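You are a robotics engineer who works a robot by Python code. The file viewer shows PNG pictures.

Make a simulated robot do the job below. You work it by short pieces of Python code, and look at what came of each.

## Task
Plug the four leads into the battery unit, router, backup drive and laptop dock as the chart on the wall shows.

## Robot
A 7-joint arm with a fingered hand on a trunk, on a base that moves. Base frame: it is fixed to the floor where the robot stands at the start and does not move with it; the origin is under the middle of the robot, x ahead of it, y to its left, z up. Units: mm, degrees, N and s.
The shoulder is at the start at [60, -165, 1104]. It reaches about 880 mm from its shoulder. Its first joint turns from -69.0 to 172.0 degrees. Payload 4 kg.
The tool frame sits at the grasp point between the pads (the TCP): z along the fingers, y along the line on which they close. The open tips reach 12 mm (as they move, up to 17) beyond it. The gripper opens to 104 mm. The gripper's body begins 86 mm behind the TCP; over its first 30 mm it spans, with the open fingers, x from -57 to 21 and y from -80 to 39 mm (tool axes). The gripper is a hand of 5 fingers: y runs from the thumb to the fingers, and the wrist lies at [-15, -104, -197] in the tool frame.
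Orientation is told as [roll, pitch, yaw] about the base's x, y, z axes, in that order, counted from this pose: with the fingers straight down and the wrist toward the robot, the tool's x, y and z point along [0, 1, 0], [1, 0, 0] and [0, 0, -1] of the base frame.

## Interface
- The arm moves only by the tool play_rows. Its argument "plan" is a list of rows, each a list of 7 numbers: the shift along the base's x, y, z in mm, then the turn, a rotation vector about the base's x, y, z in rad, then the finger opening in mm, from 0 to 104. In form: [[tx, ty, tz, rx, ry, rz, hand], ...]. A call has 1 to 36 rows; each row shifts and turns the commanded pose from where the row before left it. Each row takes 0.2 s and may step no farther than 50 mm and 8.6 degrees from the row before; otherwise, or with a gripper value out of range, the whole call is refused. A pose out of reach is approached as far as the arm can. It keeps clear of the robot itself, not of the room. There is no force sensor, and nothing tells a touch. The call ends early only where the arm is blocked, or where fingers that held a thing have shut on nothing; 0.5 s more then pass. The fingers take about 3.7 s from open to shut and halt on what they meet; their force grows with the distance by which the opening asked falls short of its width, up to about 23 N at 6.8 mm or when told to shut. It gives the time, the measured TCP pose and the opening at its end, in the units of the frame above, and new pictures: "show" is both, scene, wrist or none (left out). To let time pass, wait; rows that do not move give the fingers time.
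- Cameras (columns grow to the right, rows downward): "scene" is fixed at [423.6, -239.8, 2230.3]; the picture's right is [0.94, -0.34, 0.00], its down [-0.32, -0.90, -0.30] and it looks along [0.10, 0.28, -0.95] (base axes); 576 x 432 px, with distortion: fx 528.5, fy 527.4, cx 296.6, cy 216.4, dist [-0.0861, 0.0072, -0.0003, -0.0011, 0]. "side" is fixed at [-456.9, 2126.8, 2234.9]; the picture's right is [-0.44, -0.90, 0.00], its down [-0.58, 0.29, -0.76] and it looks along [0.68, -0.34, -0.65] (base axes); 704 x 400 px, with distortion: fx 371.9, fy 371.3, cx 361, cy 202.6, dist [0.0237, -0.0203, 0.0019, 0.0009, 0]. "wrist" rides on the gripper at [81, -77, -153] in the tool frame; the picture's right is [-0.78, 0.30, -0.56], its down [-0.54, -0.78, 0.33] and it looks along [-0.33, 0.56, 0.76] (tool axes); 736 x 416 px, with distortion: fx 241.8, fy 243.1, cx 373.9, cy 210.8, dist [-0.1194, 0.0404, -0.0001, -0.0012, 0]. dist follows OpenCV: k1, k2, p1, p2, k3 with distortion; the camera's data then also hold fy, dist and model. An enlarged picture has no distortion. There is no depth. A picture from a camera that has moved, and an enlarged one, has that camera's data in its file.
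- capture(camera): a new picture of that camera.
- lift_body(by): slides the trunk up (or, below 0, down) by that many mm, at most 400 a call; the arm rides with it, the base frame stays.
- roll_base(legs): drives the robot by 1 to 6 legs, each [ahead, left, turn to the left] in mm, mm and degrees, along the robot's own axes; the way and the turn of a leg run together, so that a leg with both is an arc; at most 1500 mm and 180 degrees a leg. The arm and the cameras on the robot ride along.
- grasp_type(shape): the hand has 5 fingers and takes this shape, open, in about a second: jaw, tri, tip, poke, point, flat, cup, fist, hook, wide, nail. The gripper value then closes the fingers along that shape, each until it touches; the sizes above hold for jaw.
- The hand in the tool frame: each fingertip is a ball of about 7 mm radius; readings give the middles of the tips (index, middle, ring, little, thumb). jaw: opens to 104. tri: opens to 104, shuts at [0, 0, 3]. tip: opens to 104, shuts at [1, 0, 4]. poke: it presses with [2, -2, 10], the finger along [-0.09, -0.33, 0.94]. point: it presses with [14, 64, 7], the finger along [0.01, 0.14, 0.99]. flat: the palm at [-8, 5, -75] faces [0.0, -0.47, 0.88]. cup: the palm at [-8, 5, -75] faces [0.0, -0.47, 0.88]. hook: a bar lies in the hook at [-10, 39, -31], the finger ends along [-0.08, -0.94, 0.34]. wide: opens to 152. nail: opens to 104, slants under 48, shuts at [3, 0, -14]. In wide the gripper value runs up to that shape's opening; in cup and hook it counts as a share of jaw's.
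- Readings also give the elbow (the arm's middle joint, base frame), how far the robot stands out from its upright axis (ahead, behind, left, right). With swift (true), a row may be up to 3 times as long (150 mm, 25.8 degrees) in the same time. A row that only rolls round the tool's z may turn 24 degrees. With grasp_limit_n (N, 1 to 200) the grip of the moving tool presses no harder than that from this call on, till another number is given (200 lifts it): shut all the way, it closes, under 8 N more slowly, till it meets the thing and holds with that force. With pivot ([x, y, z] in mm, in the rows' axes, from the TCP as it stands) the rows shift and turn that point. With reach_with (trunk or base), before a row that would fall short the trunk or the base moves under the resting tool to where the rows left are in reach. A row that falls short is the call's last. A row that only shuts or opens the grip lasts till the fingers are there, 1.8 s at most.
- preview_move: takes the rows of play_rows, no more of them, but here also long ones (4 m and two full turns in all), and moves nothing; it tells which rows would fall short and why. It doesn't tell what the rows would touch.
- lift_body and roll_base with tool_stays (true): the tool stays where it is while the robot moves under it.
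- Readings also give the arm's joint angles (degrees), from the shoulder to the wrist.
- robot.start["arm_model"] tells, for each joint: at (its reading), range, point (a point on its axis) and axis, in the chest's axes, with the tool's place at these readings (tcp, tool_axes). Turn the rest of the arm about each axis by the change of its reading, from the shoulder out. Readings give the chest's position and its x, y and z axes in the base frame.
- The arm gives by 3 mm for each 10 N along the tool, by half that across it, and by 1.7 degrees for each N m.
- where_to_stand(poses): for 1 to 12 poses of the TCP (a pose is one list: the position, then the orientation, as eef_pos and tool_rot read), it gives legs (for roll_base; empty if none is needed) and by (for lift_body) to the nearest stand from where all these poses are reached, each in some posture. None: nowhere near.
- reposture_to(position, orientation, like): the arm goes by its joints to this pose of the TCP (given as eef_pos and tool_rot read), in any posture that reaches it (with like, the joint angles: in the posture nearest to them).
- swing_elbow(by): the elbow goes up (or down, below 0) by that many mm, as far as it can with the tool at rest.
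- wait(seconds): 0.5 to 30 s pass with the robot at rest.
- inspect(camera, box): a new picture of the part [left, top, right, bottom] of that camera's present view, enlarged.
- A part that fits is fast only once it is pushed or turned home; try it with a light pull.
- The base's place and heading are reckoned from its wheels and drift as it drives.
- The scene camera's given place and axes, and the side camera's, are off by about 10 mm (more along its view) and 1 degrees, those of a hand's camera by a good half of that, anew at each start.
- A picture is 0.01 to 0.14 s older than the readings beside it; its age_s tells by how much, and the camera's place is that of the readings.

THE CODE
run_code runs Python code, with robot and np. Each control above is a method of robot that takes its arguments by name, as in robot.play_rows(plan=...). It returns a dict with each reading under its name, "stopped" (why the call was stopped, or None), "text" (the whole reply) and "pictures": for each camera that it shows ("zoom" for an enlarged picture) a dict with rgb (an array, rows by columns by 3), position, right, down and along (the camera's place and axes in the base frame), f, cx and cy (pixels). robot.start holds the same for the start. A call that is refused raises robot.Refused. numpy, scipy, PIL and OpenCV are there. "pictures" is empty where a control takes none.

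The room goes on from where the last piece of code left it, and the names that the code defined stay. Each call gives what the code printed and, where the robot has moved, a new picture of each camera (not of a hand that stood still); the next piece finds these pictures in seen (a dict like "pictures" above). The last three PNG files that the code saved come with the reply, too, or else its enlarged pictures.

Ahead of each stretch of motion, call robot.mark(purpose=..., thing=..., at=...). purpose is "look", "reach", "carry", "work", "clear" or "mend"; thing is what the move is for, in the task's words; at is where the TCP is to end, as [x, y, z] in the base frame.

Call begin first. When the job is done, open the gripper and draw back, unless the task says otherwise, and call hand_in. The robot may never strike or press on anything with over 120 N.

Request:
begin()

```text
The code runs in /workdir/runs/start0.
t: 0.0
eef_pos: [248.2, 190.7, 1085.3]
tool_rot: [0.1, 0.1, 0.1]
finger_gap: 103.5
shape: jaw
fingertips: [[6.6, 57.3, 3.5], [-11.1, 59.1, 3.6], [-28.5, 59.1, -0.1], [-43.3, 57.4, -19.1], [0.2, -59.8, 1.8]]
joint angles: [125.9, -10.1, -72.2, 113.9, 96.4, -106.8, 124.7]
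elbow: [327.3, -87.5, 1301.7]
trunk travel left (down, up): [-599.0, 311.0]
robot x, y, heading: [2.9, -0.4, -0.1]
stands out: [408.0, 240.0, 240.0, 240.0]
chest position: [1.1, -0.3, 1103.2]
chest axes: [[1.0, 0.0, -0.0017], [0.0, 1.0, 0.0001], [0.0017, -0.0001, 1.0]]
at 0 s; pictures: scene, wrist, side
```

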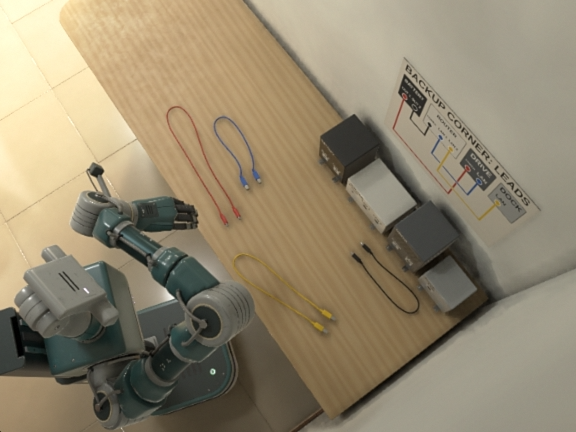

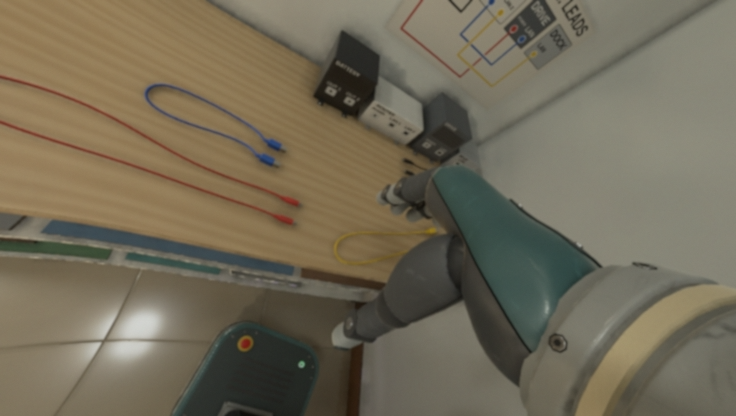

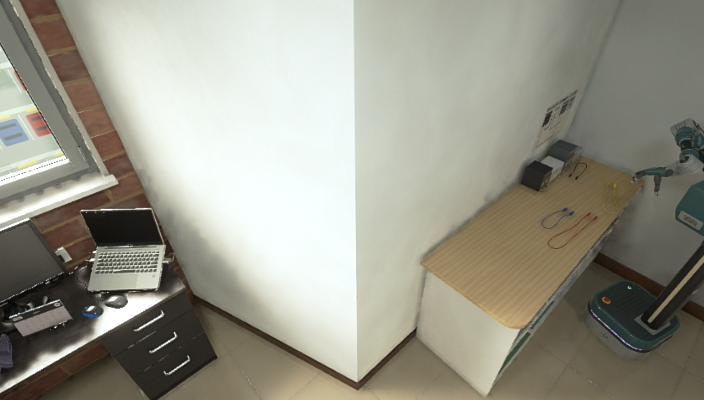

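```python
print(robot.start.keys())
print(robot.start['arm_model'])
for k,v in robot.start['pictures'].items():
    print(k,{a:b for a,b in v.items() if a!='rgb'})
r=robot.inspect(camera='scene',box=[380,50,560,250])
print(r['text']); print({a:b for a,b in r['pictures']['zoom'].items() if a!='rgb'}, r['pictures']['zoom']['rgb'].shape)
r=robot.inspect(camera='scene',box=[300,100,500,330])
r=robot.inspect(camera='wrist',box=[300,20,490,190])
```

```text
dict_keys(['stopped', 'text', 't', 'eef_pos', 'tool_rot', 'finger_gap', 'shape', 'fingertips', 'joint angles', 'elbow', 'trunk travel left (down, up)', 'robot x, y, heading', 'stands out', 'chest position', 'chest axes', 'pictures', 'arm_model'])
{'at': [125.93, -10.09, -72.22, 113.87, 96.41, -106.79, 124.73], 'range': [[-66.0, 170.0], [-23.0, 147.0], [-147.0, 147.0], [2.0, 144.0], [-164.0, 164.0], [-115.0, 115.0], [-172.0, 172.0]], 'point': [[58.1, -94.9, 0.0], [58.1, -164.9, 0.0], [139.3, -147.0, 59.1], [322.5, -86.5, 199.9], [272.1, 4.8, 201.6], [139.4, 175.9, 180.2], [172.6, 176.0, 136.4]], 'axis': [[0.0, -1.0, 0.0001], [0.5882, -0.0001, -0.8087], [0.7962, 0.1753, 0.5791], [-0.5168, -0.3006, 0.8016], [-0.6098, 0.7864, -0.0983], [0.6547, 0.5698, 0.4966], [0.6037, 0.0012, -0.7972]], 'slides': [False, False, False, False, False, False, False], 'tcp': [244.3, 191.2, -16.8], 'tool_axes': [[-0.0008, 1.0, 0.001], [1.0, 0.0008, 0.0023], [0.0023, 0.001, -1.0]]}
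scene {'position': array([ 423.6, -239.8, 2230.3]), 'right': array([ 0.9418, -0.3361,  0.    ]), 'down': array([-0.3204, -0.8978, -0.302 ]), 'along': array([ 0.1015,  0.2845, -0.9533]), 'f': 528.5, 'cx': 296.6, 'cy': 216.4, 'fy': 527.4, 'dist': array([-0.0861,  0.0072, -0.0003, -0.0011,  0.    ]), 'model': 'radial', 'age_s': 0.021}
wrist {'position': array([ 171.7,  272.1, 1240.1]), 'right': array([ 0.2965, -0.7769,  0.5555]), 'down': array([-0.7772, -0.5343, -0.3326]), 'along': array([ 0.5551, -0.3331, -0.7622]), 'f': 241.8, 'cx': 373.9, 'cy': 210.8, 'fy': 243.1, 'dist': array([-1.194e-01,  4.040e-02, -1.000e-04, -1.200e-03,  0.000e+00]), 'model': 'radial', 'age_s': 0.024}
side {'position': array([-456.9, 2126.8, 2234.9]), 'right': array([-0.4413, -0.8974,  0.    ]), 'down': array([-0.5838,  0.2871, -0.7595]), 'along': array([ 0.6815, -0.3351, -0.6505]), 'f': 371.9, 'cx': 361.0, 'cy': 202.6, 'fy': 371.3, 'dist': array([ 0.0237, -0.0203,  0.0019,  0.0009,  0.    ]), 'model': 'radial', 'age_s': 0.029}
2.11 times; it has an f, cx and cy of its own
{'position': array([ 423.6, -239.8, 2230.3]), 'right': array([ 0.9418, -0.3361,  0.    ]), 'down': array([-0.3204, -0.8978, -0.302 ]), 'along': array([ 0.1015,  0.2845, -0.9533]), 'f': 1112.7, 'cx': -75.3, 'cy': 362.4, 'age_s': 0.021} (435, 576, 3)
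at 0 s; pictures: 002_zoom.png, 003_zoom.png, 004_zoom.png
```

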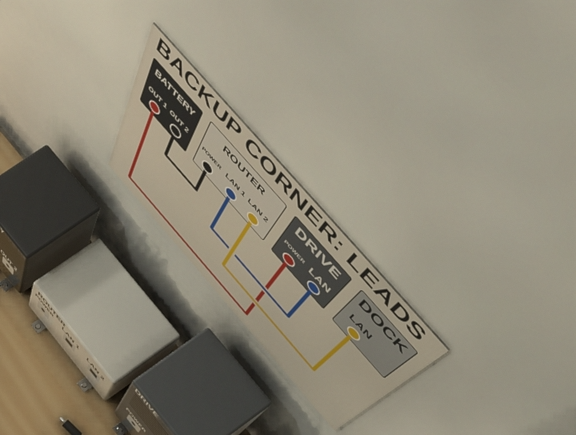

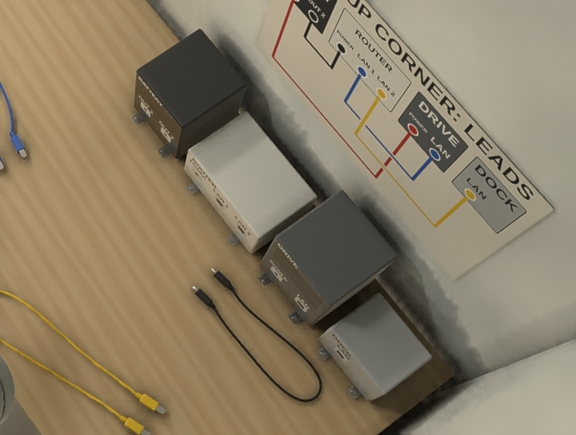

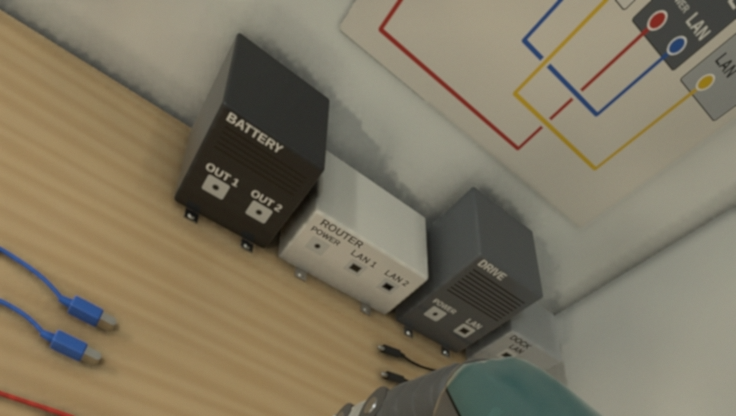

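```python
from PIL import Image
import cv2
def zoom(cam,box,name=None):
    r=robot.inspect(camera=cam,box=[int(b) for b in box])
    p=r['pictures']['zoom']
    if name: Image.fromarray(p['rgb']).save(name)
    return p
Z={}
Z['w_bat']=zoom('wrist',[310,60,420,130],'a.png')
Z['w_drv']=zoom('wrist',[380,105,490,175],'b.png')
Z['w_plug']=zoom('wrist',[215,125,335,190],'c.png')
for k,p in Z.items(): print(k,p['f'],p['cx'],p['cy'],p['rgb'].shape)
```

```text
w_bat 1318.7 418.3 860.1 (416, 736, 3)
w_drv 1345.8 11.1 614.9 (416, 736, 3)
w_plug 1376.7 958.0 524.6 (416, 736, 3)
at 0 s; pictures: a.png, b.png, c.png
```

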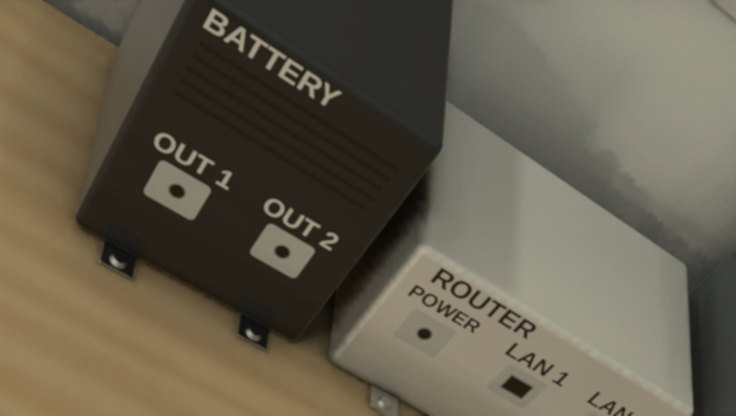

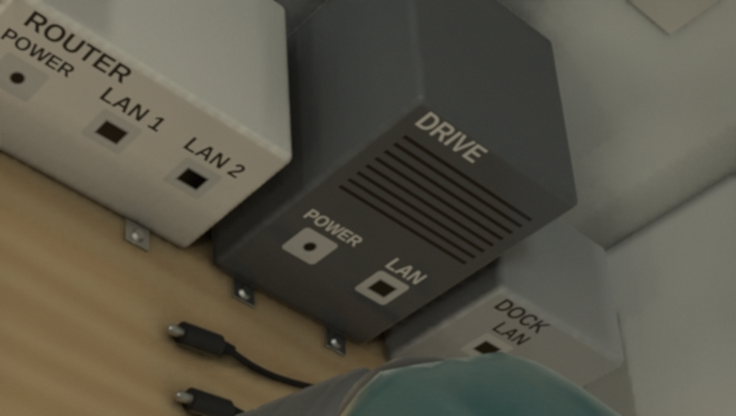

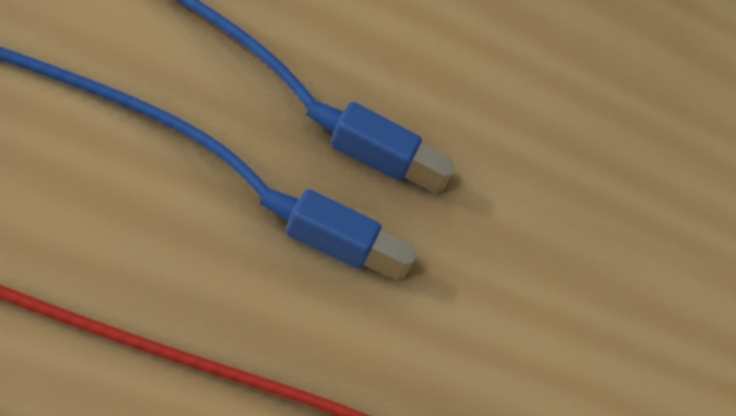

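```python
Z['s_bat']=zoom('scene',[305,110,401,182],'a.png')
Z['s_rt']=zoom('scene',[330,170,426,242],'b.png')
Z['s_drv']=zoom('scene',[375,230,471,315],'c.png')
for k,p in Z.items(): print(k,p['f'],p['cx'],p['cy'],p['rgb'].shape)
```

```text
w_bat 1318.7 418.3 860.1 (416, 736, 3)
w_drv 1345.8 11.1 614.9 (416, 736, 3)
w_plug 1376.7 958.0 524.6 (416, 736, 3)
s_bat 3144.2 -50.2 639.4 (435, 576, 3)
s_rt 3144.2 -198.9 279.8 (435, 576, 3)
s_drv 2658.6 -354.7 -68.8 (435, 576, 3)
at 0 s; pictures: a.png, b.png, c.png
```

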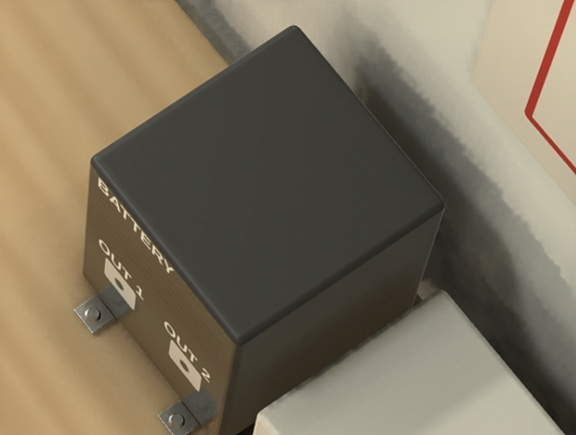

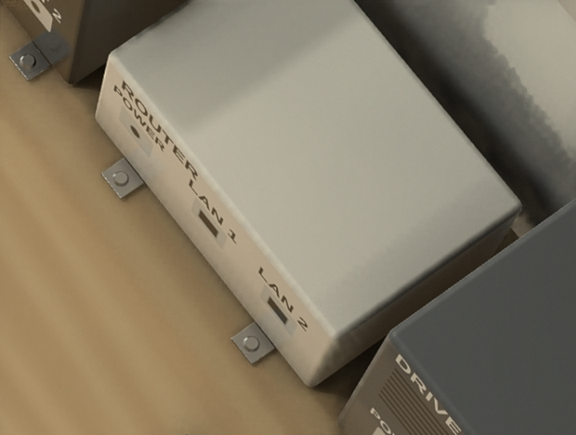

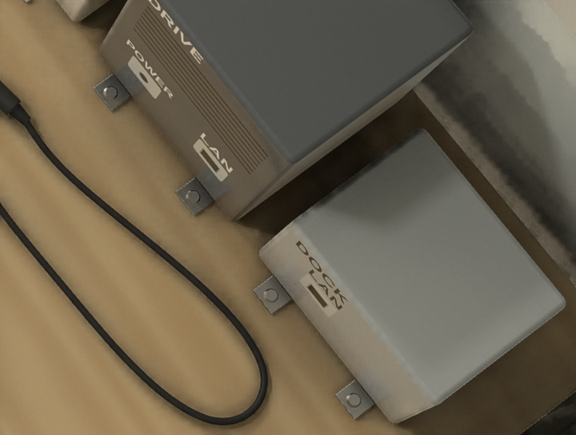

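```python
Z['s_rb']=zoom('scene',[195,160,291,232],'a.png')
Z['s_bk']=zoom('scene',[335,230,431,320],'b.png')
Z['s_y']=zoom('scene',[270,275,366,347],'c.png')
for k,p in Z.items(): print(k,p['f'],p['cx'],p['cy'],p['rgb'].shape)
```

```text
w_bat 1318.7 418.3 860.1 (416, 736, 3)
w_drv 1345.8 11.1 614.9 (416, 736, 3)
w_plug 1376.7 958.0 524.6 (416, 736, 3)
s_bat 3144.2 -50.2 639.4 (435, 576, 3)
s_rt 3144.2 -198.9 279.8 (435, 576, 3)
s_drv 2658.6 -354.7 -68.8 (435, 576, 3)
s_rb 3158.2 609.3 339.9 (435, 576, 3)
s_bk 2523.4 -127.8 -65.3 (435, 576, 3)
s_y 3146.0 159.3 -349.9 (435, 576, 3)
at 0 s; pictures: a.png, b.png, c.png
```

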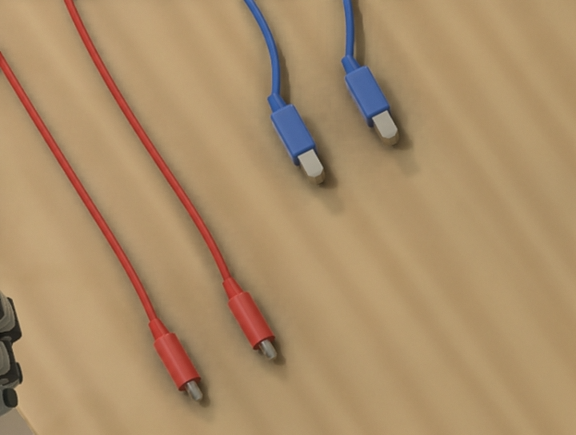

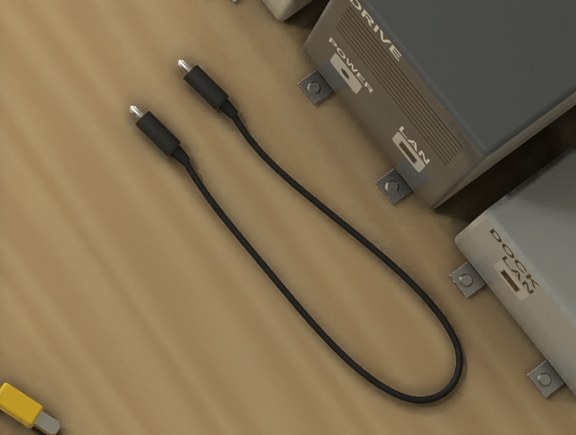

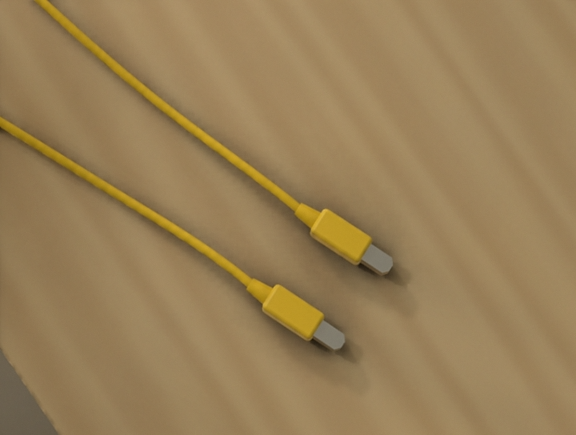

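```python
Z['d_dev']=zoom('side',[500,130,617,197],'a.png')
Z['d_lead']=zoom('side',[530,175,647,242],'b.png')
Z['w_hand']=zoom('wrist',[240,140,520,370],'c.png')
for k,p in Z.items(): print(k,p['f'],p['cx'],p['cy'],p['rgb'].shape)
```

```text
w_bat 1318.7 418.3 860.1 (416, 736, 3)
w_drv 1345.8 11.1 614.9 (416, 736, 3)
w_plug 1376.7 958.0 524.6 (416, 736, 3)
s_bat 3144.2 -50.2 639.4 (435, 576, 3)
s_rt 3144.2 -198.9 279.8 (435, 576, 3)
s_drv 2658.6 -354.7 -68.8 (435, 576, 3)
s_rb 3158.2 609.3 339.9 (435, 576, 3)
s_bk 2523.4 -127.8 -65.3 (435, 576, 3)
s_y 3146.0 159.3 -349.9 (435, 576, 3)
d_dev 2203.8 -810.8 430.3 (397, 704, 3)
d_lead 2203.8 -986.0 164.9 (397, 704, 3)
w_hand 409.1 355.3 125.4 (416, 736, 3)
at 0 s; pictures: a.png, b.png, c.png
```

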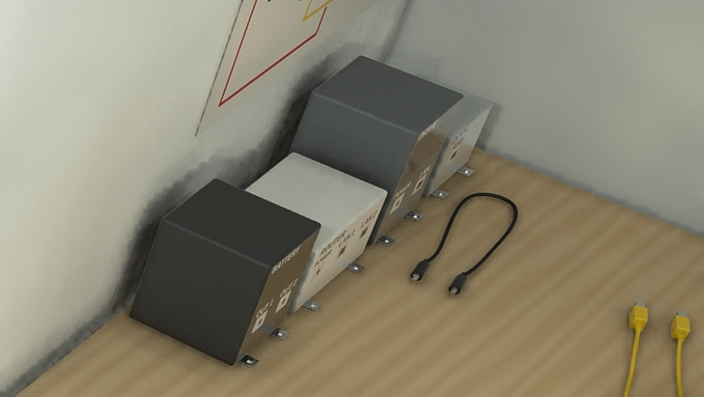

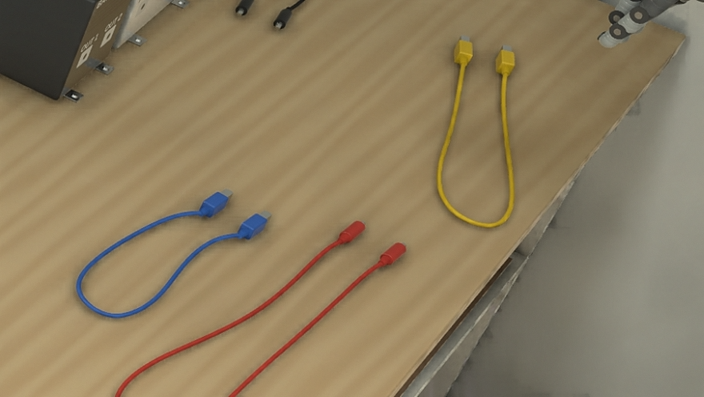

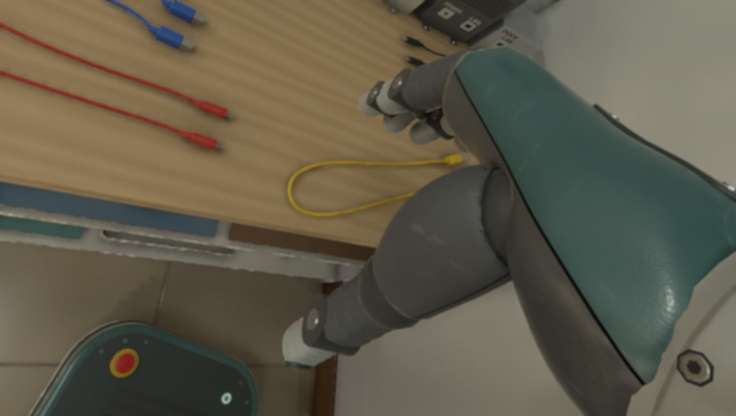

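```python
from scipy.spatial.transform import Rotation as Rot
from scipy.optimize import least_squares
np.set_printoptions(precision=2,suppress=True,linewidth=160)
def camR(p):
    M=np.array([p['right'],p['down'],p['along']]).T
    U,_,Vt=np.linalg.svd(M); return U@Vt
def nrm(p,uv):
    if 'dist' in p and p.get('dist') is not None:
        K=np.array([[p['f'],0,p['cx']],[0,p.get('fy',p['f']),p['cy']],[0,0,1.]])
        x=cv2.undistortPointsIter(np.array([[uv]],float),K,np.array(p['dist']),None,None,(3,100,1e-9))[0,0]
        return np.array([x[0],x[1],1.])
    return np.array([(uv[0]-p['cx'])/p['f'],(uv[1]-p['cy'])/p['f'],1.])
def ray(p,uv):
    d=camR(p)@nrm(p,uv); return np.array(p['position'],float),d/np.linalg.norm(d)
def tri(rays):
    A=np.zeros((3,3));b=np.zeros(3)
    for o,d in rays:
        M=np.eye(3)-np.outer(d,d);A+=M;b+=M@o
    X=np.linalg.solve(A,b)
    return X,[np.linalg.norm(np.cross(X-o,d)) for o,d in rays]
obs={
'bs1':[('s_bat',93,313),('w_bat',117,260),('d_dev',249,360)],
'bs2':[('s_bat',178,418),('w_bat',253,331),('d_dev',281,334)],
'rs1':[('s_rt',122,177),('w_bat',383,401),('d_dev',313,306)],
'rs2':[('s_rt',251,342),('w_drv',137,235),('d_dev',356,267)],
'ds1':[('s_drv',111,91),('w_drv',244,292),('d_dev',387,240)],
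'ds2':[('s_drv',194,195),('w_drv',336,342),('d_dev',415,216)],
'ks1':[('s_drv',271,293),('d_dev',442,193)],
'ks2':[('s_drv',353,399),('d_dev',466,171)],
'OUT1':[('s_bat',119,283),('w_bat',177,191),('d_dev',260,320)],
'OUT2':[('s_bat',185,364),('w_bat',282,251),('d_dev',284,301)],
'RP':[('s_rt',135,132),('w_bat',424,333),('d_dev',319,271)],
'L1':[('s_rt',209,223),('w_bat',516,386),('d_dev',342,251)],
'L2':[('s_rt',278,309),('w_drv',192,178),('d_dev',364,233)],
'DP':[('s_drv',143,77),('w_drv',309,246),('d_dev',398,203)],
'DL':[('s_drv',211,160),('w_drv',382,288),('d_dev',420,185)],
'KL':[('s_drv',318,296),('w_drv',487,349),('d_dev',454,154)],
'blueA':[('s_rb',367,92),('w_plug',376,141),('d_lead',214,203)],
'blueB':[('s_rb',293,132),('w_plug',334,229),('d_lead',253,225)],
'redA':[('s_rb',251,319),('w_hand',213,109),('d_lead',353,231)],
'redB':[('s_rb',177,360),('w_hand',203,141),('d_lead',394,252)],
'blkA':[('s_bk',207,88),('w_drv',203,340),('d_dev',420,269)],
'blkB':[('s_bk',158,133),('w_drv',212,405),('d_dev',458,283)],
'yelA':[('s_y',341,236),('d_lead',463,51)],
'yelB':[('s_y',293,312),('d_lead',505,61)],
}
for k,o in obs.items():
    X,e=tri([ray(Z[n],(u,v)) for n,u,v in o]); print(k,X,np.array(e))
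names=list(obs)
def camof(n): return {'s':0,'d':1,'w':2}[n[0]]
def res(x):
    c=x[:18].reshape(3,6);P=x[18:].reshape(-1,3);r=[]
    for i,k in enumerate(names):
        for n,u,v in obs[k]:
            p=Z[n];cc=c[camof(n)]
            R=camR(p)@Rot.from_rotvec(cc[3:]).as_matrix();o=p['position']+camR(p)@cc[:3]
            q=R.T@(P[i]-o)
            r+= [(q[0]/q[2]*p['f']+p['cx']-u)/1.2,(q[1]/q[2]*p['f']+p['cy']-v)/1.2]
    for j,s in enumerate([1,1,.55]):
        r+=list(c[j,:3]/(np.array([6,6,10])*s))+list(c[j,3:]/(np.radians(.6)*s))
    return np.array(r)
x0=np.r_[np.zeros(18),np.concatenate([tri([ray(Z[n],(u,v)) for n,u,v in obs[k]])[0] for k in names])]
s=least_squares(res,x0);print(s.cost)
C0=s.x[:18].reshape(3,6);print(C0[:,:3],np.degrees(C0[:,3:]))
P0=dict(zip(names,s.x[18:].reshape(-1,3)))
for k in names: print(k,P0[k])
```

```text
bs1 [690.92 325.25 782.12] [11.94  2.16 13.76]
bs2 [710.73 258.03 781.99] [12.17  3.4  15.09]
rs1 [732.37 185.46 781.  ] [11.17  4.46 14.86]
rs2 [761.04  85.92 781.77] [10.22  4.8  13.36]
ds1 [782.73  11.92 781.96] [ 9.88  5.67 13.43]
ds2 [803.45 -58.2  781.27] [ 9.78  6.76 13.77]
ks1 [ 821.72 -121.97  775.86] [10.97 10.97]
ks2 [ 842.41 -189.46  773.11] [9.66 9.66]
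OUT1 [700.06 318.46 826.99] [11.48  2.5  13.56]
OUT2 [715.03 267.95 826.38] [11.71  3.33 14.55]
RP [736.91 191.56 826.46] [10.57  4.06 13.97]
L1 [753.56 137.38 825.64] [10.3   4.85 14.1 ]
L2 [768.08  86.95 825.55] [10.42  5.69 14.55]
DP [791.26   6.28 826.05] [ 9.32  5.98 13.57]
DL [807.76 -48.56 825.24] [ 9.6   7.06 14.48]
KL [ 832.95 -135.03  826.03] [ 8.38  7.08 13.1 ]
blueA [495.44 344.61 788.85] [13.54  1.1  12.56]
blueB [454.86 336.93 788.57] [13.51  1.55 12.09]
redA [406.53 253.26 785.75] [13.37  1.99 11.51]
redB [366.63 244.58 786.42] [13.95  3.61 10.55]
blkA [722.24  30.78 786.43] [ 9.8   5.72 12.49]
blkB [685.04  14.72 786.95] [10.02  6.43 12.5 ]
yelA [ 552.88 -102.81  784.03] [9.08 9.08]
yelB [ 520.72 -127.25  784.05] [8.81 8.81]
13.732826468188309
[[-3.33  0.07  1.08]
 [-0.16  0.37 -2.42]
 [ 0.77 -0.64  2.21]] [[-0.31 -0.62 -0.61]
 [ 0.35  0.09  0.02]
 [-0.16 -0.13  0.19]]
bs1 [676.38 323.04 796.35]
bs2 [696.53 257.09 796.66]
rs1 [718.12 185.79 795.74]
rs2 [746.6   87.89 795.95]
ds1 [768.66  14.94 795.85]
ds2 [789.71 -54.28 795.12]
ks1 [ 807.99 -117.64  797.31]
ks2 [ 828.11 -184.12  795.16]
OUT1 [685.53 316.39 840.12]
OUT2 [700.82 266.85 839.78]
RP [722.67 191.84 839.69]
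L1 [739.38 138.49 839.01]
L2 [754.19  88.83 839.  ]
DP [777.53   9.28 838.84]
DL [794.49 -44.91 838.18]
KL [ 819.8  -130.44  838.19]
blueA [483.72 340.85 803.91]
blueB [443.83 333.16 804.01]
redA [396.76 250.52 801.11]
redB [357.68 242.07 801.88]
blkA [708.48  33.31 800.76]
blkB [671.89  17.29 801.69]
yelA [ 542.49 -102.41  802.62]
yelB [ 510.88 -127.02  802.59]
at 0 s; pictures: none, as the robot has not moved
```

```python
def crop(p,c,h,scale,gam=1.0):
    im=p['rgb'] if isinstance(p,dict) else p
    if np.isscalar(h): h=(h,h)
    M=np.array([[scale,0,-(c[0]-h[0])*scale],[0,scale,-(c[1]-h[1])*scale]],float)
    o=cv2.warpAffine(im,M,(int(2*h[0]*scale),int(2*h[1]*scale)),flags=cv2.INTER_CUBIC)
    if gam!=1: o=(255*(o/255.)**gam).astype(np.uint8)
    return o
def save(im,name): Image.fromarray(im).save(name)
save(np.hstack([crop(Z['s_rb'],(370,100),55,5),crop(Z['s_y'],(345,240),55,5)]),'a.png')
save(np.hstack([crop(Z['w_plug'],(385,145),80,4),crop(Z['w_plug'],(345,235),80,4)]),'b.png')
save(np.hstack([crop(Z['d_lead'],(235,212),40,7),crop(Z['d_lead'],(485,55),40,7)]),'c.png')
```

```text
at 0 s; pictures: a.png, b.png, c.png
```

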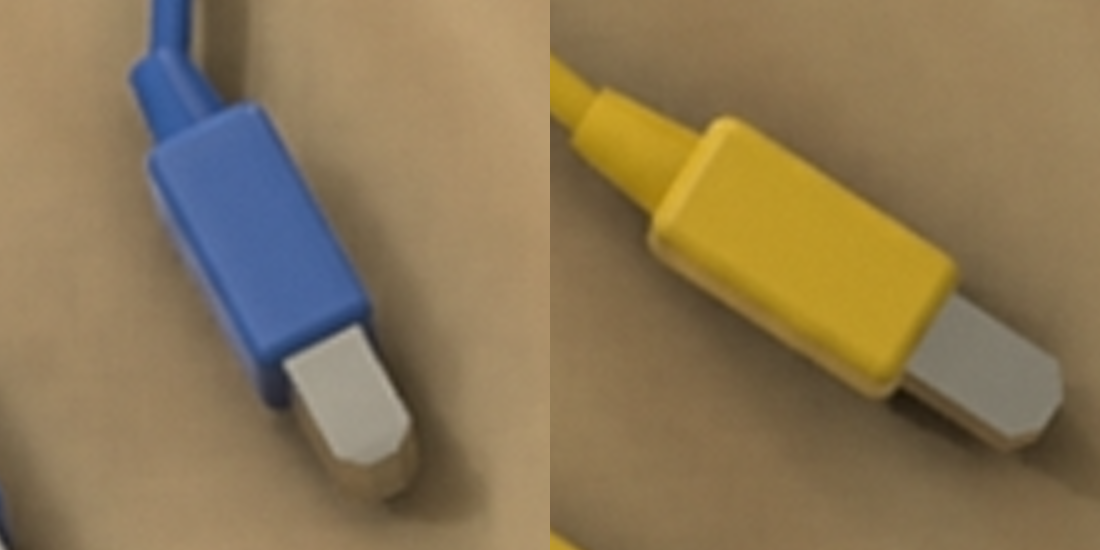

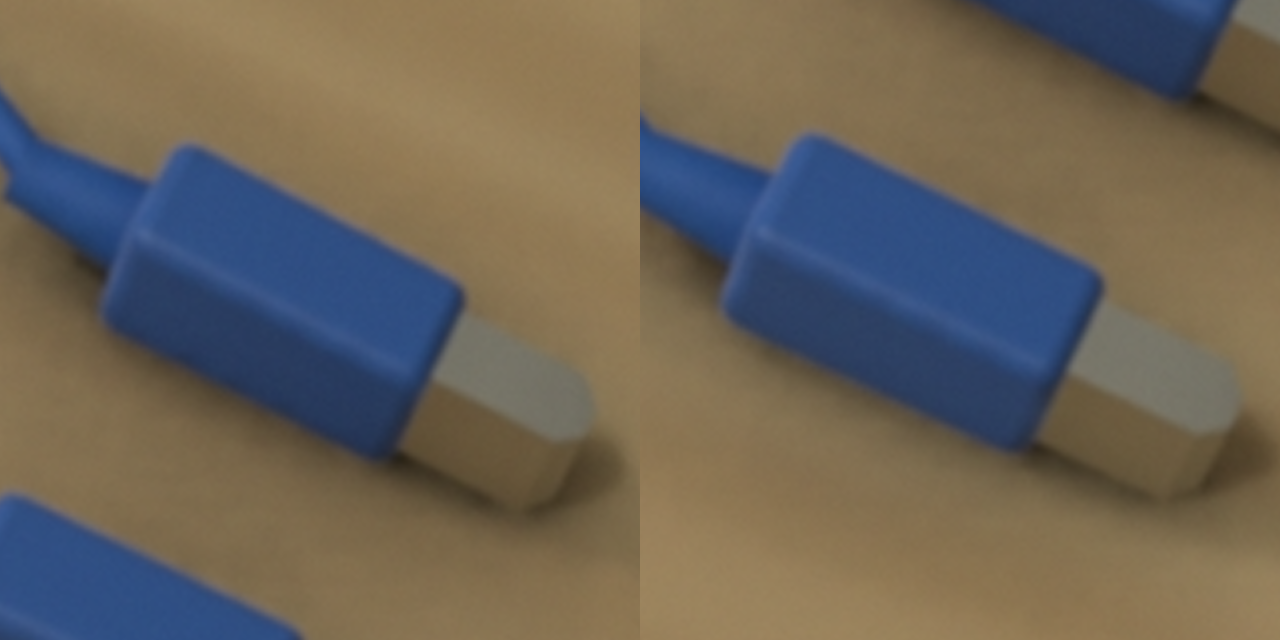

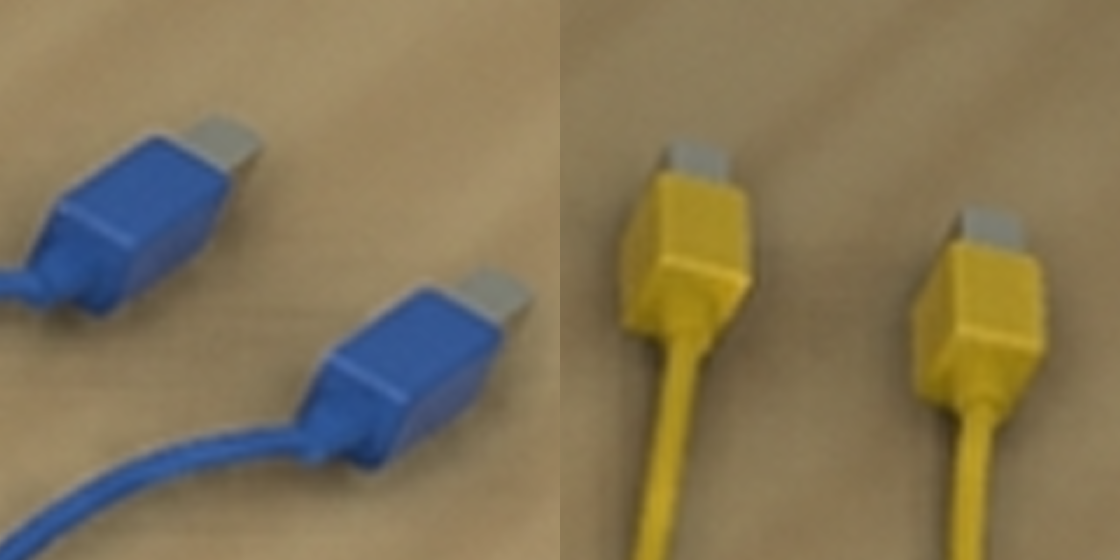

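```python
CAL={'s':C0[0].copy(),'d':C0[1].copy(),'w':C0[2].copy()}
def kind(p):
    o=np.array(p['position'])
    if np.linalg.norm(o-[423.6,-239.8,2230.3])<30: return 's'
    if np.linalg.norm(o-[-456.9,2126.8,2234.9])<30: return 'd'
    return 'w'
def cpose(p):
    cc=CAL[kind(p)];R0=camR(p)
    return np.array(p['position'])+R0@cc[:3],R0@Rot.from_rotvec(cc[3:]).as_matrix()
def ray(p,uv):
    o,R=cpose(p);d=R@nrm(p,uv);return o,d/np.linalg.norm(d)
def onz(p,uv,z):
    o,d=ray(p,uv);return o+d*(z-o[2])/d[2]
def onplane(p,uv,X0,n):
    o,d=ray(p,uv);return o+d*((X0-o)@n)/(d@n)
def proj(p,X):
    o,R=cpose(p);q=(np.atleast_2d(X)-o)@R
    if p.get('dist') is not None:
        K=np.array([[p['f'],0,p['cx']],[0,p.get('fy',p['f']),p['cy']],[0,0,1.]])
        return cv2.projectPoints(q.astype(float),np.zeros(3),np.zeros(3),K,np.array(p['dist']))[0][:,0]
    return q[:,:2]/q[:,2:]*p['f']+[p['cx'],p['cy']]
def un(c,h,s,uv,off=0): return (c[0]-h+(uv[0]-off)/s,c[1]-h+uv[1]/s)
def quad(p,c,h,s,pts,z,off=0):
    Q=np.array([onz(p,un(c,h,s,q,off),z) for q in pts]);print(Q.mean(0),np.linalg.norm(Q-np.roll(Q,-1,0),axis=1))
quad(Z['s_rb'],(370,100),55,5,[(145,155),(255,98),(375,305),(262,367)],808)
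quad(Z['s_rb'],(370,100),55,5,[(283,360),(358,323),(411,420),(337,458)],806)
quad(Z['s_y'],(345,240),55,5,[(647,232),(726,112),(962,265),(885,385)],808,550)
quad(Z['s_y'],(345,240),55,5,[(905,372),(957,292),(1058,360),(1006,438)],806,550)
quad(Z['w_plug'],(385,145),80,4,[(135,232),(185,138),(468,290),(418,385)],808)
print('h blue',onplane(Z['w_plug'],un((385,145),80,4,(380,465)),onz(Z['w_plug'],un((385,145),80,4,(418,385)),808),np.array([.98,.2,0])))
A=np.radians(16.7);U=np.array([np.cos(A),np.sin(A),0]);V=np.array([-np.sin(A),np.cos(A),0]);W=np.array([0,0,1.])
T=np.array([U,V,W])
for k in names: print(k,T@P0[k])
Q=np.array([onplane(Z['w_bat'],q,P0['L1'],U) for q in [(511,374),(533,387),(522,399),(499,386)]]);print('socket',Q@T.T)
S=robot.start['pictures']['scene']
for n,uv in dict(fr=(332,418),br=(495,300),fl=(62,15),bl=(243,0)).items(): print(n,onz(S,uv,794),T@onz(S,uv,794))
cab={'red':[(235,211),(222,188),(208,162),(198,135),(188,114),(178,106),(169,109),(167,120),(175,137),(193,166),(210,193),(222,216)],
'blue':[(255,172),(253,160),(246,141),(236,124),(224,116),(215,121),(216,133),(228,150),(239,165),(242,178)],
'blk':[(370,251),(378,263),(395,277),(411,291),(419,305),(412,313),(398,307),(380,286),(360,261)],
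'yel':[(322,311),(303,298),(283,281),(265,264),(247,254),(236,255),(234,265),(247,280),(272,297),(297,313),(314,324)]}
for k,c in cab.items():
    Q=np.array([onz(S,uv,797) for uv in c]);print(k,np.linalg.norm(np.diff(Q,axis=0),axis=1).sum());print((Q@T.T)[:,:2].round().tolist())
for n,pp,uv in [('bat',Z['w_bat'],(440,148)),('rt',Z['w_bat'],(423,245)),('drv',Z['w_drv'],(420,103)),('dock',Z['w_drv'],(622,370))]:
    print(n,T@onplane(pp,uv,P0['L1'],U))
```

```text
[483.7 340.3 808. ] [12.07 24.7  12.52 24.99]
[486.85 322.61 806.  ] [ 8.12 11.36  8.06 11.49]
[ 542.1  -102.41  808.  ] [12.87 24.91 12.73 25.01]
[ 553.67 -117.08  806.  ] [ 8.53 10.74  8.37 10.63]
[485.5 340.9 808. ] [11.37 25.09 11.71 24.84]
h blue [481.49 327.75 794.59]
bs1 [740.68 115.05 796.35]
bs2 [741.03  46.09 796.66]
rs1 [741.22 -28.4  795.74]
rs2 [ 740.37 -130.36  795.95]
ds1 [ 740.53 -206.57  795.85]
ds2 [ 740.81 -278.92  795.12]
ks1 [ 740.1  -344.86  797.31]
ks2 [ 740.27 -414.32  795.16]
OUT1 [747.53 106.05 840.12]
OUT2 [747.95  54.21 839.78]
RP [747.31 -23.92 839.69]
L1 [747.99 -79.82 839.01]
L2 [ 747.91 -131.65  839.  ]
DP [ 747.4  -214.54  838.84]
DL [ 748.07 -271.32  838.18]
KL [ 747.74 -360.52  838.19]
blueA [561.26 187.47 803.91]
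blueB [520.85 191.57 804.01]
redA [452.01 125.94 801.11]
redB [412.16 129.07 801.88]
blkA [ 688.17 -171.69  800.76]
blkB [ 648.52 -176.51  801.69]
yelA [ 490.18 -253.98  802.62]
yelB [ 452.83 -268.46  802.59]
socket [[747.99 -72.71 844.  ]
 [747.99 -86.68 843.84]
 [747.99 -87.18 834.17]
 [747.99 -72.65 834.13]]
fr [ 465.44 -357.47  794.  ] [ 343.09 -476.14  794.  ]
br [ 992.19 -217.94  794.  ] [ 887.72 -493.86  794.  ]
fl [  41.53 1112.63  794.  ] [ 359.51 1053.76  794.  ]
bl [630.99 958.37 794.  ] [879.78 736.63 794.  ]
red 814.8039876857661
[[452.0, 135.0], [460.0, 215.0], [471.0, 308.0], [494.0, 400.0], [507.0, 478.0], [496.0, 520.0], [469.0, 528.0], [444.0, 499.0], [434.0, 435.0], [428.0, 323.0], [423.0, 223.0], [413.0, 144.0]]
blue 457.4865427458095
[[565.0, 200.0], [582.0, 235.0], [600.0, 299.0], [607.0, 363.0], [592.0, 407.0], [561.0, 409.0], [541.0, 374.0], [540.0, 306.0], [540.0, 246.0], [524.0, 207.0]]
blk 432.92257712335487
[[692.0, -183.0], [689.0, -223.0], [703.0, -281.0], [714.0, -337.0], [708.0, -380.0], [679.0, -386.0], [658.0, -351.0], [654.0, -277.0], [652.0, -189.0]]
yel 595.3288305764183
[[485.0, -239.0], [464.0, -180.0], [447.0, -110.0], [434.0, -42.0], [409.0, 10.0], [383.0, 26.0], [362.0, 5.0], [368.0, -51.0], [397.0, -129.0], [427.0, -204.0], [447.0, -254.0]]
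bat [747.99  24.84 923.72]
rt [747.99   4.31 880.34]
drv [ 747.99 -185.26  940.53]
dock [ 747.99 -439.08  873.09]
at 0 s; pictures: none, as the robot has not moved
```

```python
def rect(p,O,ex,ey,w,h,s,gam=1):
    # picture of plane: centre O, right ex, up ey, half sizes w,h (mm), s px/mm
    xs=(np.arange(int(2*w*s))/s-w);ys=(h-np.arange(int(2*h*s))/s)
    X=O+xs[None,:,None]*ex+ys[:,None,None]*ey
    uv=proj(p,X.reshape(-1,3)).reshape(len(ys),len(xs),2).astype(np.float32)
    o=cv2.remap(p['rgb'],uv[...,0],uv[...,1],cv2.INTER_CUBIC)
    if gam!=1: o=(255*(o/255.)**gam).astype(np.uint8)
    return o
a=[rect(Z[n],P0[k],-V,W,15,15,10) for n,k in [('w_bat','OUT1'),('w_bat','L1'),('w_drv','L2'),('w_drv','DL')]]
b=[rect(Z[n],P0[k],-V,W,15,15,10) for n,k in [('s_bat','OUT1'),('s_rt','L1'),('s_rt','L2'),('s_drv','DL')]]
save(np.vstack([np.hstack(a),np.hstack(b)]),'a.png')
ax=np.array([0.17,-0.985,0]);nn=np.array([0.985,0.17,0])
c=np.array([483.7,340.3,801])
save(np.vstack([rect(Z['w_plug'],c-nn*4,ax,W,35,15,12),rect(Z['w_plug'],c+W*7,ax,nn,35,15,12)]),'b.png')
Z['w_y']=zoom('wrist',[375,200,495,268],'c.png')
```

```text
at 0 s; pictures: a.png, b.png, c.png
```

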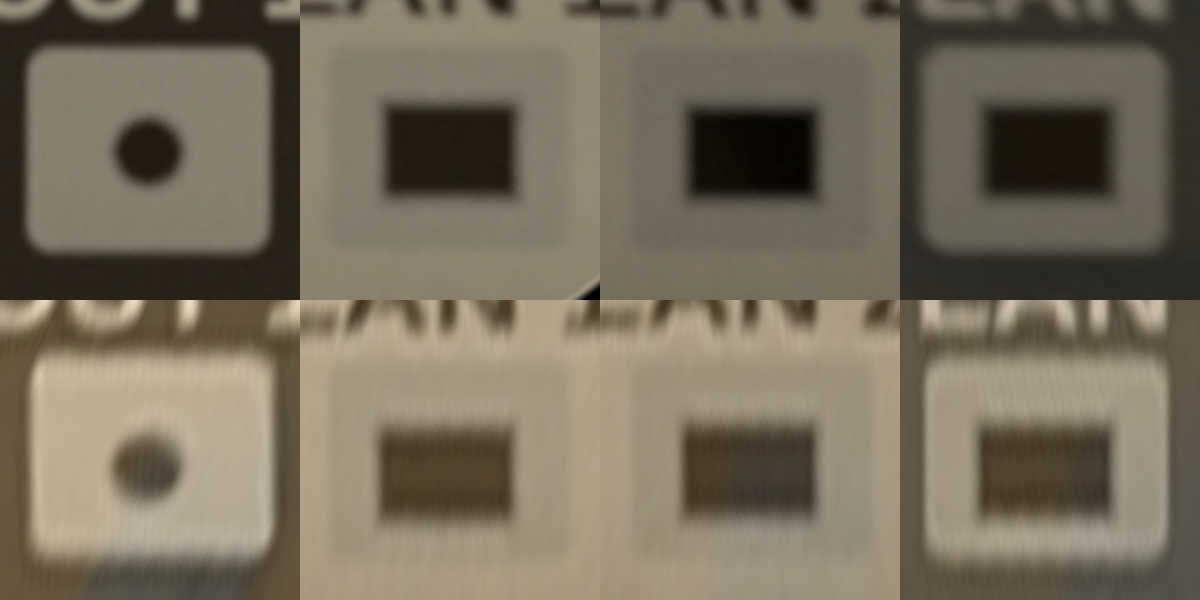

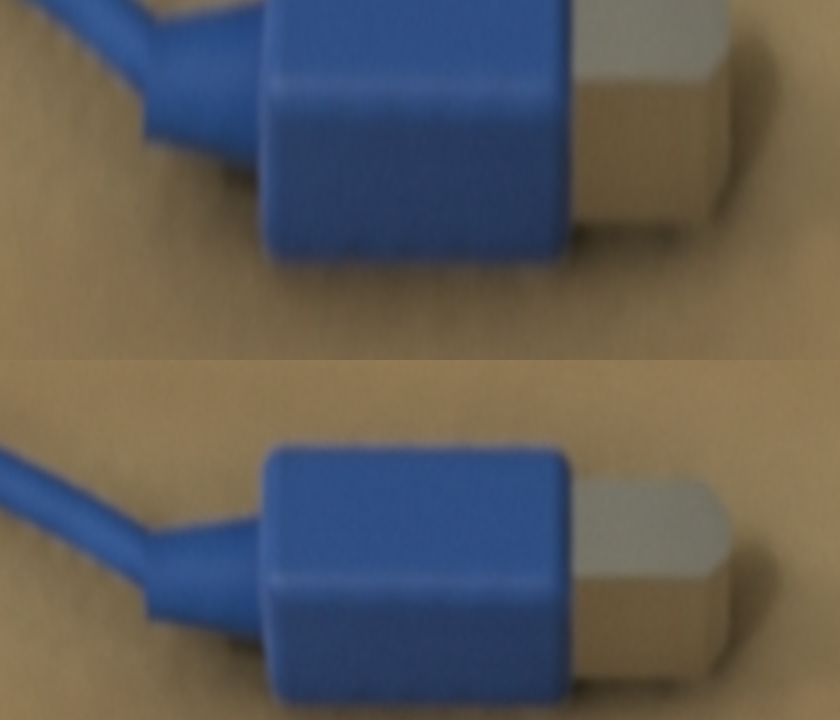

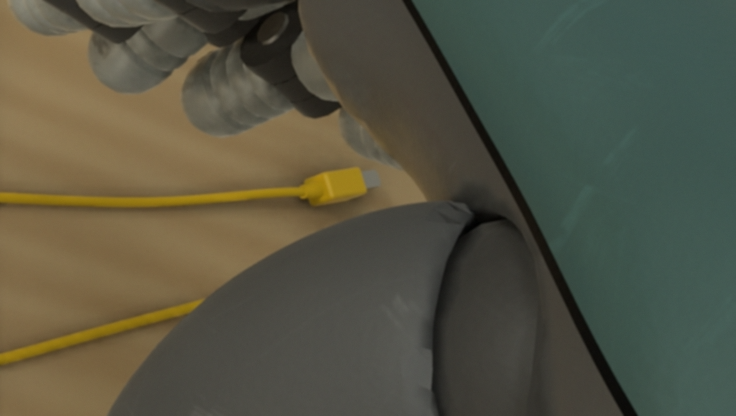

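```python
robot.mark(purpose='reach',thing='black lead',at=[float(x) for x in P0['blkB']])
r=robot.grasp_type(shape='tip');print(r['text'])
Z['s_h']=zoom('scene',[70,150,210,255],'a.png')
Z['d_h']=zoom('side',[600,150,704,210],'b.png')
Z['w_h']=zoom('wrist',[280,150,520,370],'c.png')
```

```text
t: 0.9
eef_pos: [248.3, 191.0, 1085.2]
tool_rot: [0.1, 0.1, 0.1]
finger_gap: 103.1
shape: tip
fingertips: [[0.2, 58.0, 3.7], [-9.5, -3.2, -42.6], [-24.8, -8.1, -49.7], [-37.2, -8.5, -55.4], [0.2, -59.8, 1.8]]
joint angles: [125.9, -10.1, -72.2, 113.8, 96.4, -106.8, 124.7]
elbow: [327.3, -87.5, 1301.7]
trunk travel left (down, up): [-599.0, 311.0]
robot x, y, heading: [2.9, -0.4, -0.1]
stands out: [408.0, 240.0, 240.0, 240.0]
chest position: [1.0, -0.3, 1103.2]
chest axes: [[1.0, 0.0, -0.0016], [0.0, 1.0, 0.0001], [0.0016, -0.0001, 1.0]]
at 1 s; pictures: scene, wrist, side, a.png, b.png, c.png
```

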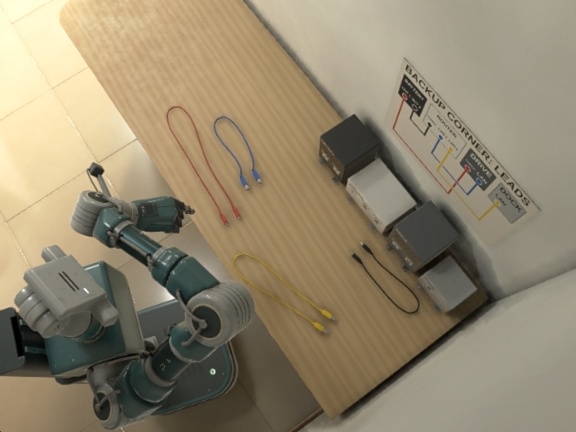

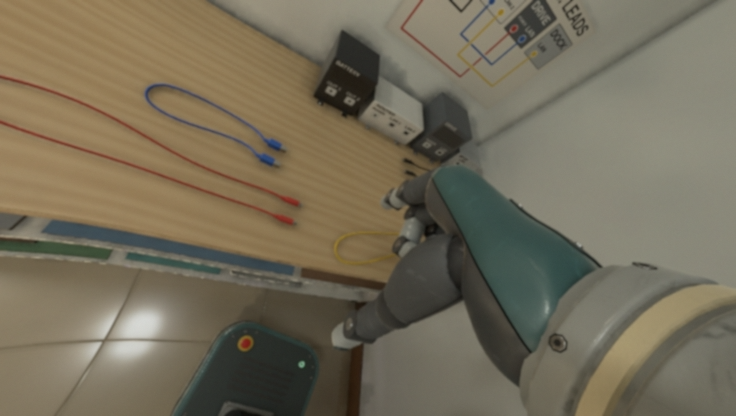

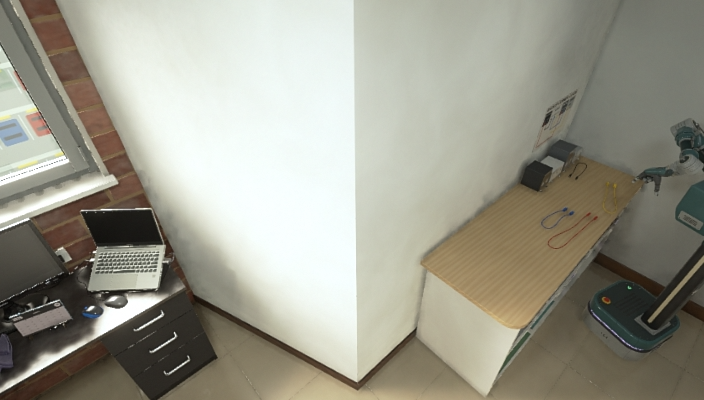

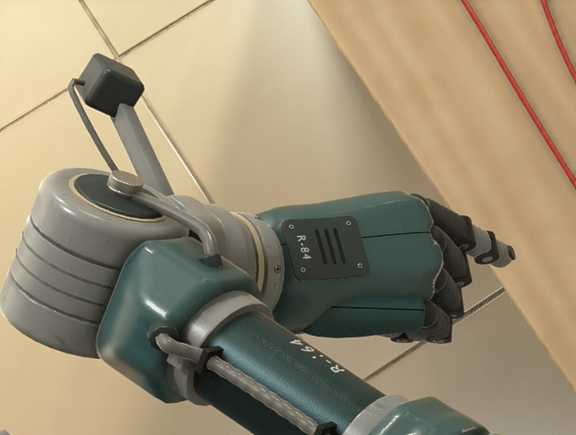

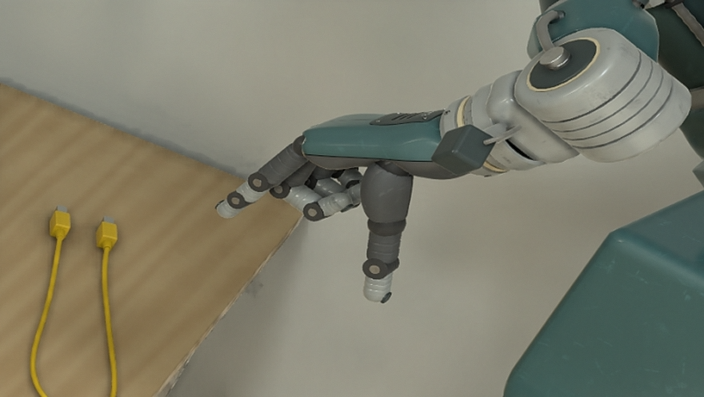

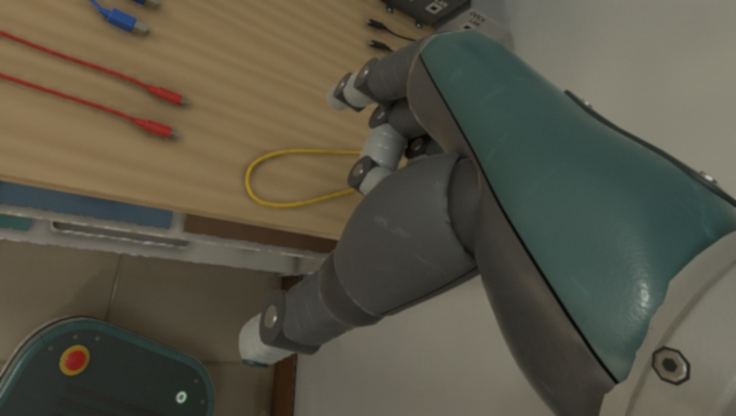

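```python
AM=robot.start['arm_model']
Q0=np.array(AM['at']);LIM=np.array(AM['range']);PT=np.array(AM['point']);AX=np.array(AM['axis']);AX/=np.linalg.norm(AX,axis=1)[:,None]
RB=np.array([[0,1,0],[1,0,0],[0,0,-1.]]).T
def rod(a,t):
    K=np.array([[0,-a[2],a[1]],[a[2],0,-a[0]],[-a[1],a[0],0]]);return np.eye(3)+np.sin(t)*K+(1-np.cos(t))*K@K
TA=np.array(AM['tool_axes']).T;u_,_,v_=np.linalg.svd(TA);TA=u_@v_
def fk(q):
    R=np.eye(3);t=np.zeros(3);ps=[];as_=[]
    for i in range(7):
        ps.append(R@PT[i]+t);as_.append(R@AX[i])
        Ri=rod(AX[i],np.radians(q[i]-Q0[i]));t=t+R@(PT[i]-Ri@PT[i]);R=R@Ri
    return R@np.array(AM['tcp'])+t,R@TA,np.array(ps),np.array(as_)
def rv(R): return cv2.Rodrigues(np.ascontiguousarray(R))[0].ravel()
def ik(p,R,q,it=40,center=0.0):
    q=np.array(q,float);mid=LIM.mean(1);half=(LIM[:,1]-LIM[:,0])/2
    for k in range(it):
        pc,Rc,ps,as_=fk(q);e=np.r_[(p-pc)/300,rv(R@Rc.T)]
        if np.linalg.norm(e)<1e-3 and (k>2 or not center): break
        J=np.vstack([np.cross(as_,pc-ps).T/300,as_.T]);w=np.ones(7)
        for _ in range(3):
            Jw=J*w;Ji=Jw.T@np.linalg.inv(Jw@Jw.T+1e-3*np.eye(6));dq=Ji@e
            if center and k<3: dq+=(np.eye(7)-Ji@Jw)@(-center*w*((q-mid)/half)**5)
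            bad=((q>=LIM[:,1])&(dq>0))|((q<=LIM[:,0])&(dq<0))
            if not bad.any():break
            w[bad]=0
        dq*=min(1,.35/np.abs(dq).max());q=np.clip(q+np.degrees(dq),LIM[:,0],LIM[:,1])
    pc,Rc,ps,_=fk(q);return q,np.linalg.norm(np.r_[(p-pc)/300,rv(R@Rc.T)]),ps
def toolR(rpy): return Rot.from_euler('xyz',rpy,degrees=True).as_matrix()@RB
def rpyof(R): return Rot.from_matrix(R@RB.T).as_euler('xyz',degrees=True)
def gripR(d,th=38,roll=0):
    d=np.array(d,float);d/=np.linalg.norm(d);t=np.radians(th)
    x=np.cos(t)*d+np.sin(t)*W;z=np.sin(t)*d-np.cos(t)*W
    return rod(d,np.radians(roll))@np.array([x,np.cross(z,x),z]).T
def B(u,v,z): return U*u+V*v+W*z
def dirv(a): return U*np.cos(np.radians(a))+V*np.sin(np.radians(a))
print(gripR(U,38,90).T@T.T)
poses={'blkA':(B(688,-176,804),gripR(V)),'OUT2':(B(728,54,840),gripR(U)),'RP':(B(728,-24,840),gripR(U)),
'blueA':(B(561,192,804),gripR(dirv(-96))),'L1':(B(728,-80,840),gripR(U,38,87)),'DL':(B(728,-271,840),gripR(U,38,87)),
'yelA':(B(490,-250,804),gripR(dirv(-69))),'L2':(B(728,-132,840),gripR(U,38,87)),'KL':(B(728,-360,840),gripR(U)),
'redB':(B(412,133,804),gripR(dirv(-95))),'DP':(B(728,-215,840),gripR(U)),'OUT1':(B(728,106,840),gripR(U))}
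for k,(p,R) in poses.items():
    r=robot.where_to_stand(poses=[list(map(float,np.r_[p,rpyof(R)]))]);print(k,rpyof(R),r['text'].replace('\n',' | '))
print(robot.where_to_stand(poses=[list(map(float,np.r_[p,rpyof(R)])) for p,R in poses.values()])['text'])
```

```text
[[ 0.79 -0.62  0.  ]
 [-0.   -0.   -1.  ]
 [ 0.62  0.79 -0.  ]]
blkA [38.   0.  16.7] legs: [[75.0, 0.0, 0.0]] | by: -100.0
OUT2 [ 38.    0.  -73.3] legs: [[75.0, 75.0, 0.0], [0.0, 0.0, 15.0]] | by: -100.0
RP [ 38.    0.  -73.3] legs: [[75.0, 75.0, 0.0]] | by: -100.0
blueA [  38.     0.  -169.3] legs: [[0.0, 300.0, 0.0], [0.0, 0.0, 30.0]] | by: -100.0
L1 [ 38.   87.  -73.3] legs: [[75.0, 75.0, 0.0]] | by: 0.0
DL [ 38.   87.  -73.3] legs: [[75.0, 0.0, 0.0], [0.0, 0.0, 15.0]] | by: -100.0
yelA [  38.     0.  -142.3] legs: [[75.0, 0.0, 0.0]] | by: 0.0
L2 [ 38.   87.  -73.3] legs: [[75.0, 0.0, 0.0]] | by: -100.0
KL [ 38.    0.  -73.3] legs: [[75.0, 0.0, 0.0]] | by: 0.0
redB [  38.     0.  -168.3] legs: [[0.0, 225.0, 0.0]] | by: 0.0
DP [ 38.    0.  -73.3] legs: [[75.0, 75.0, 0.0]] | by: 0.0
OUT1 [ 38.    0.  -73.3] legs: [[0.0, 300.0, 0.0]] | by: 0.0
legs: [[75.0, 75.0, 0.0], [0.0, 0.0, 60.0]]
by: -100.0
at 1 s; pictures: scene, wrist, side
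```

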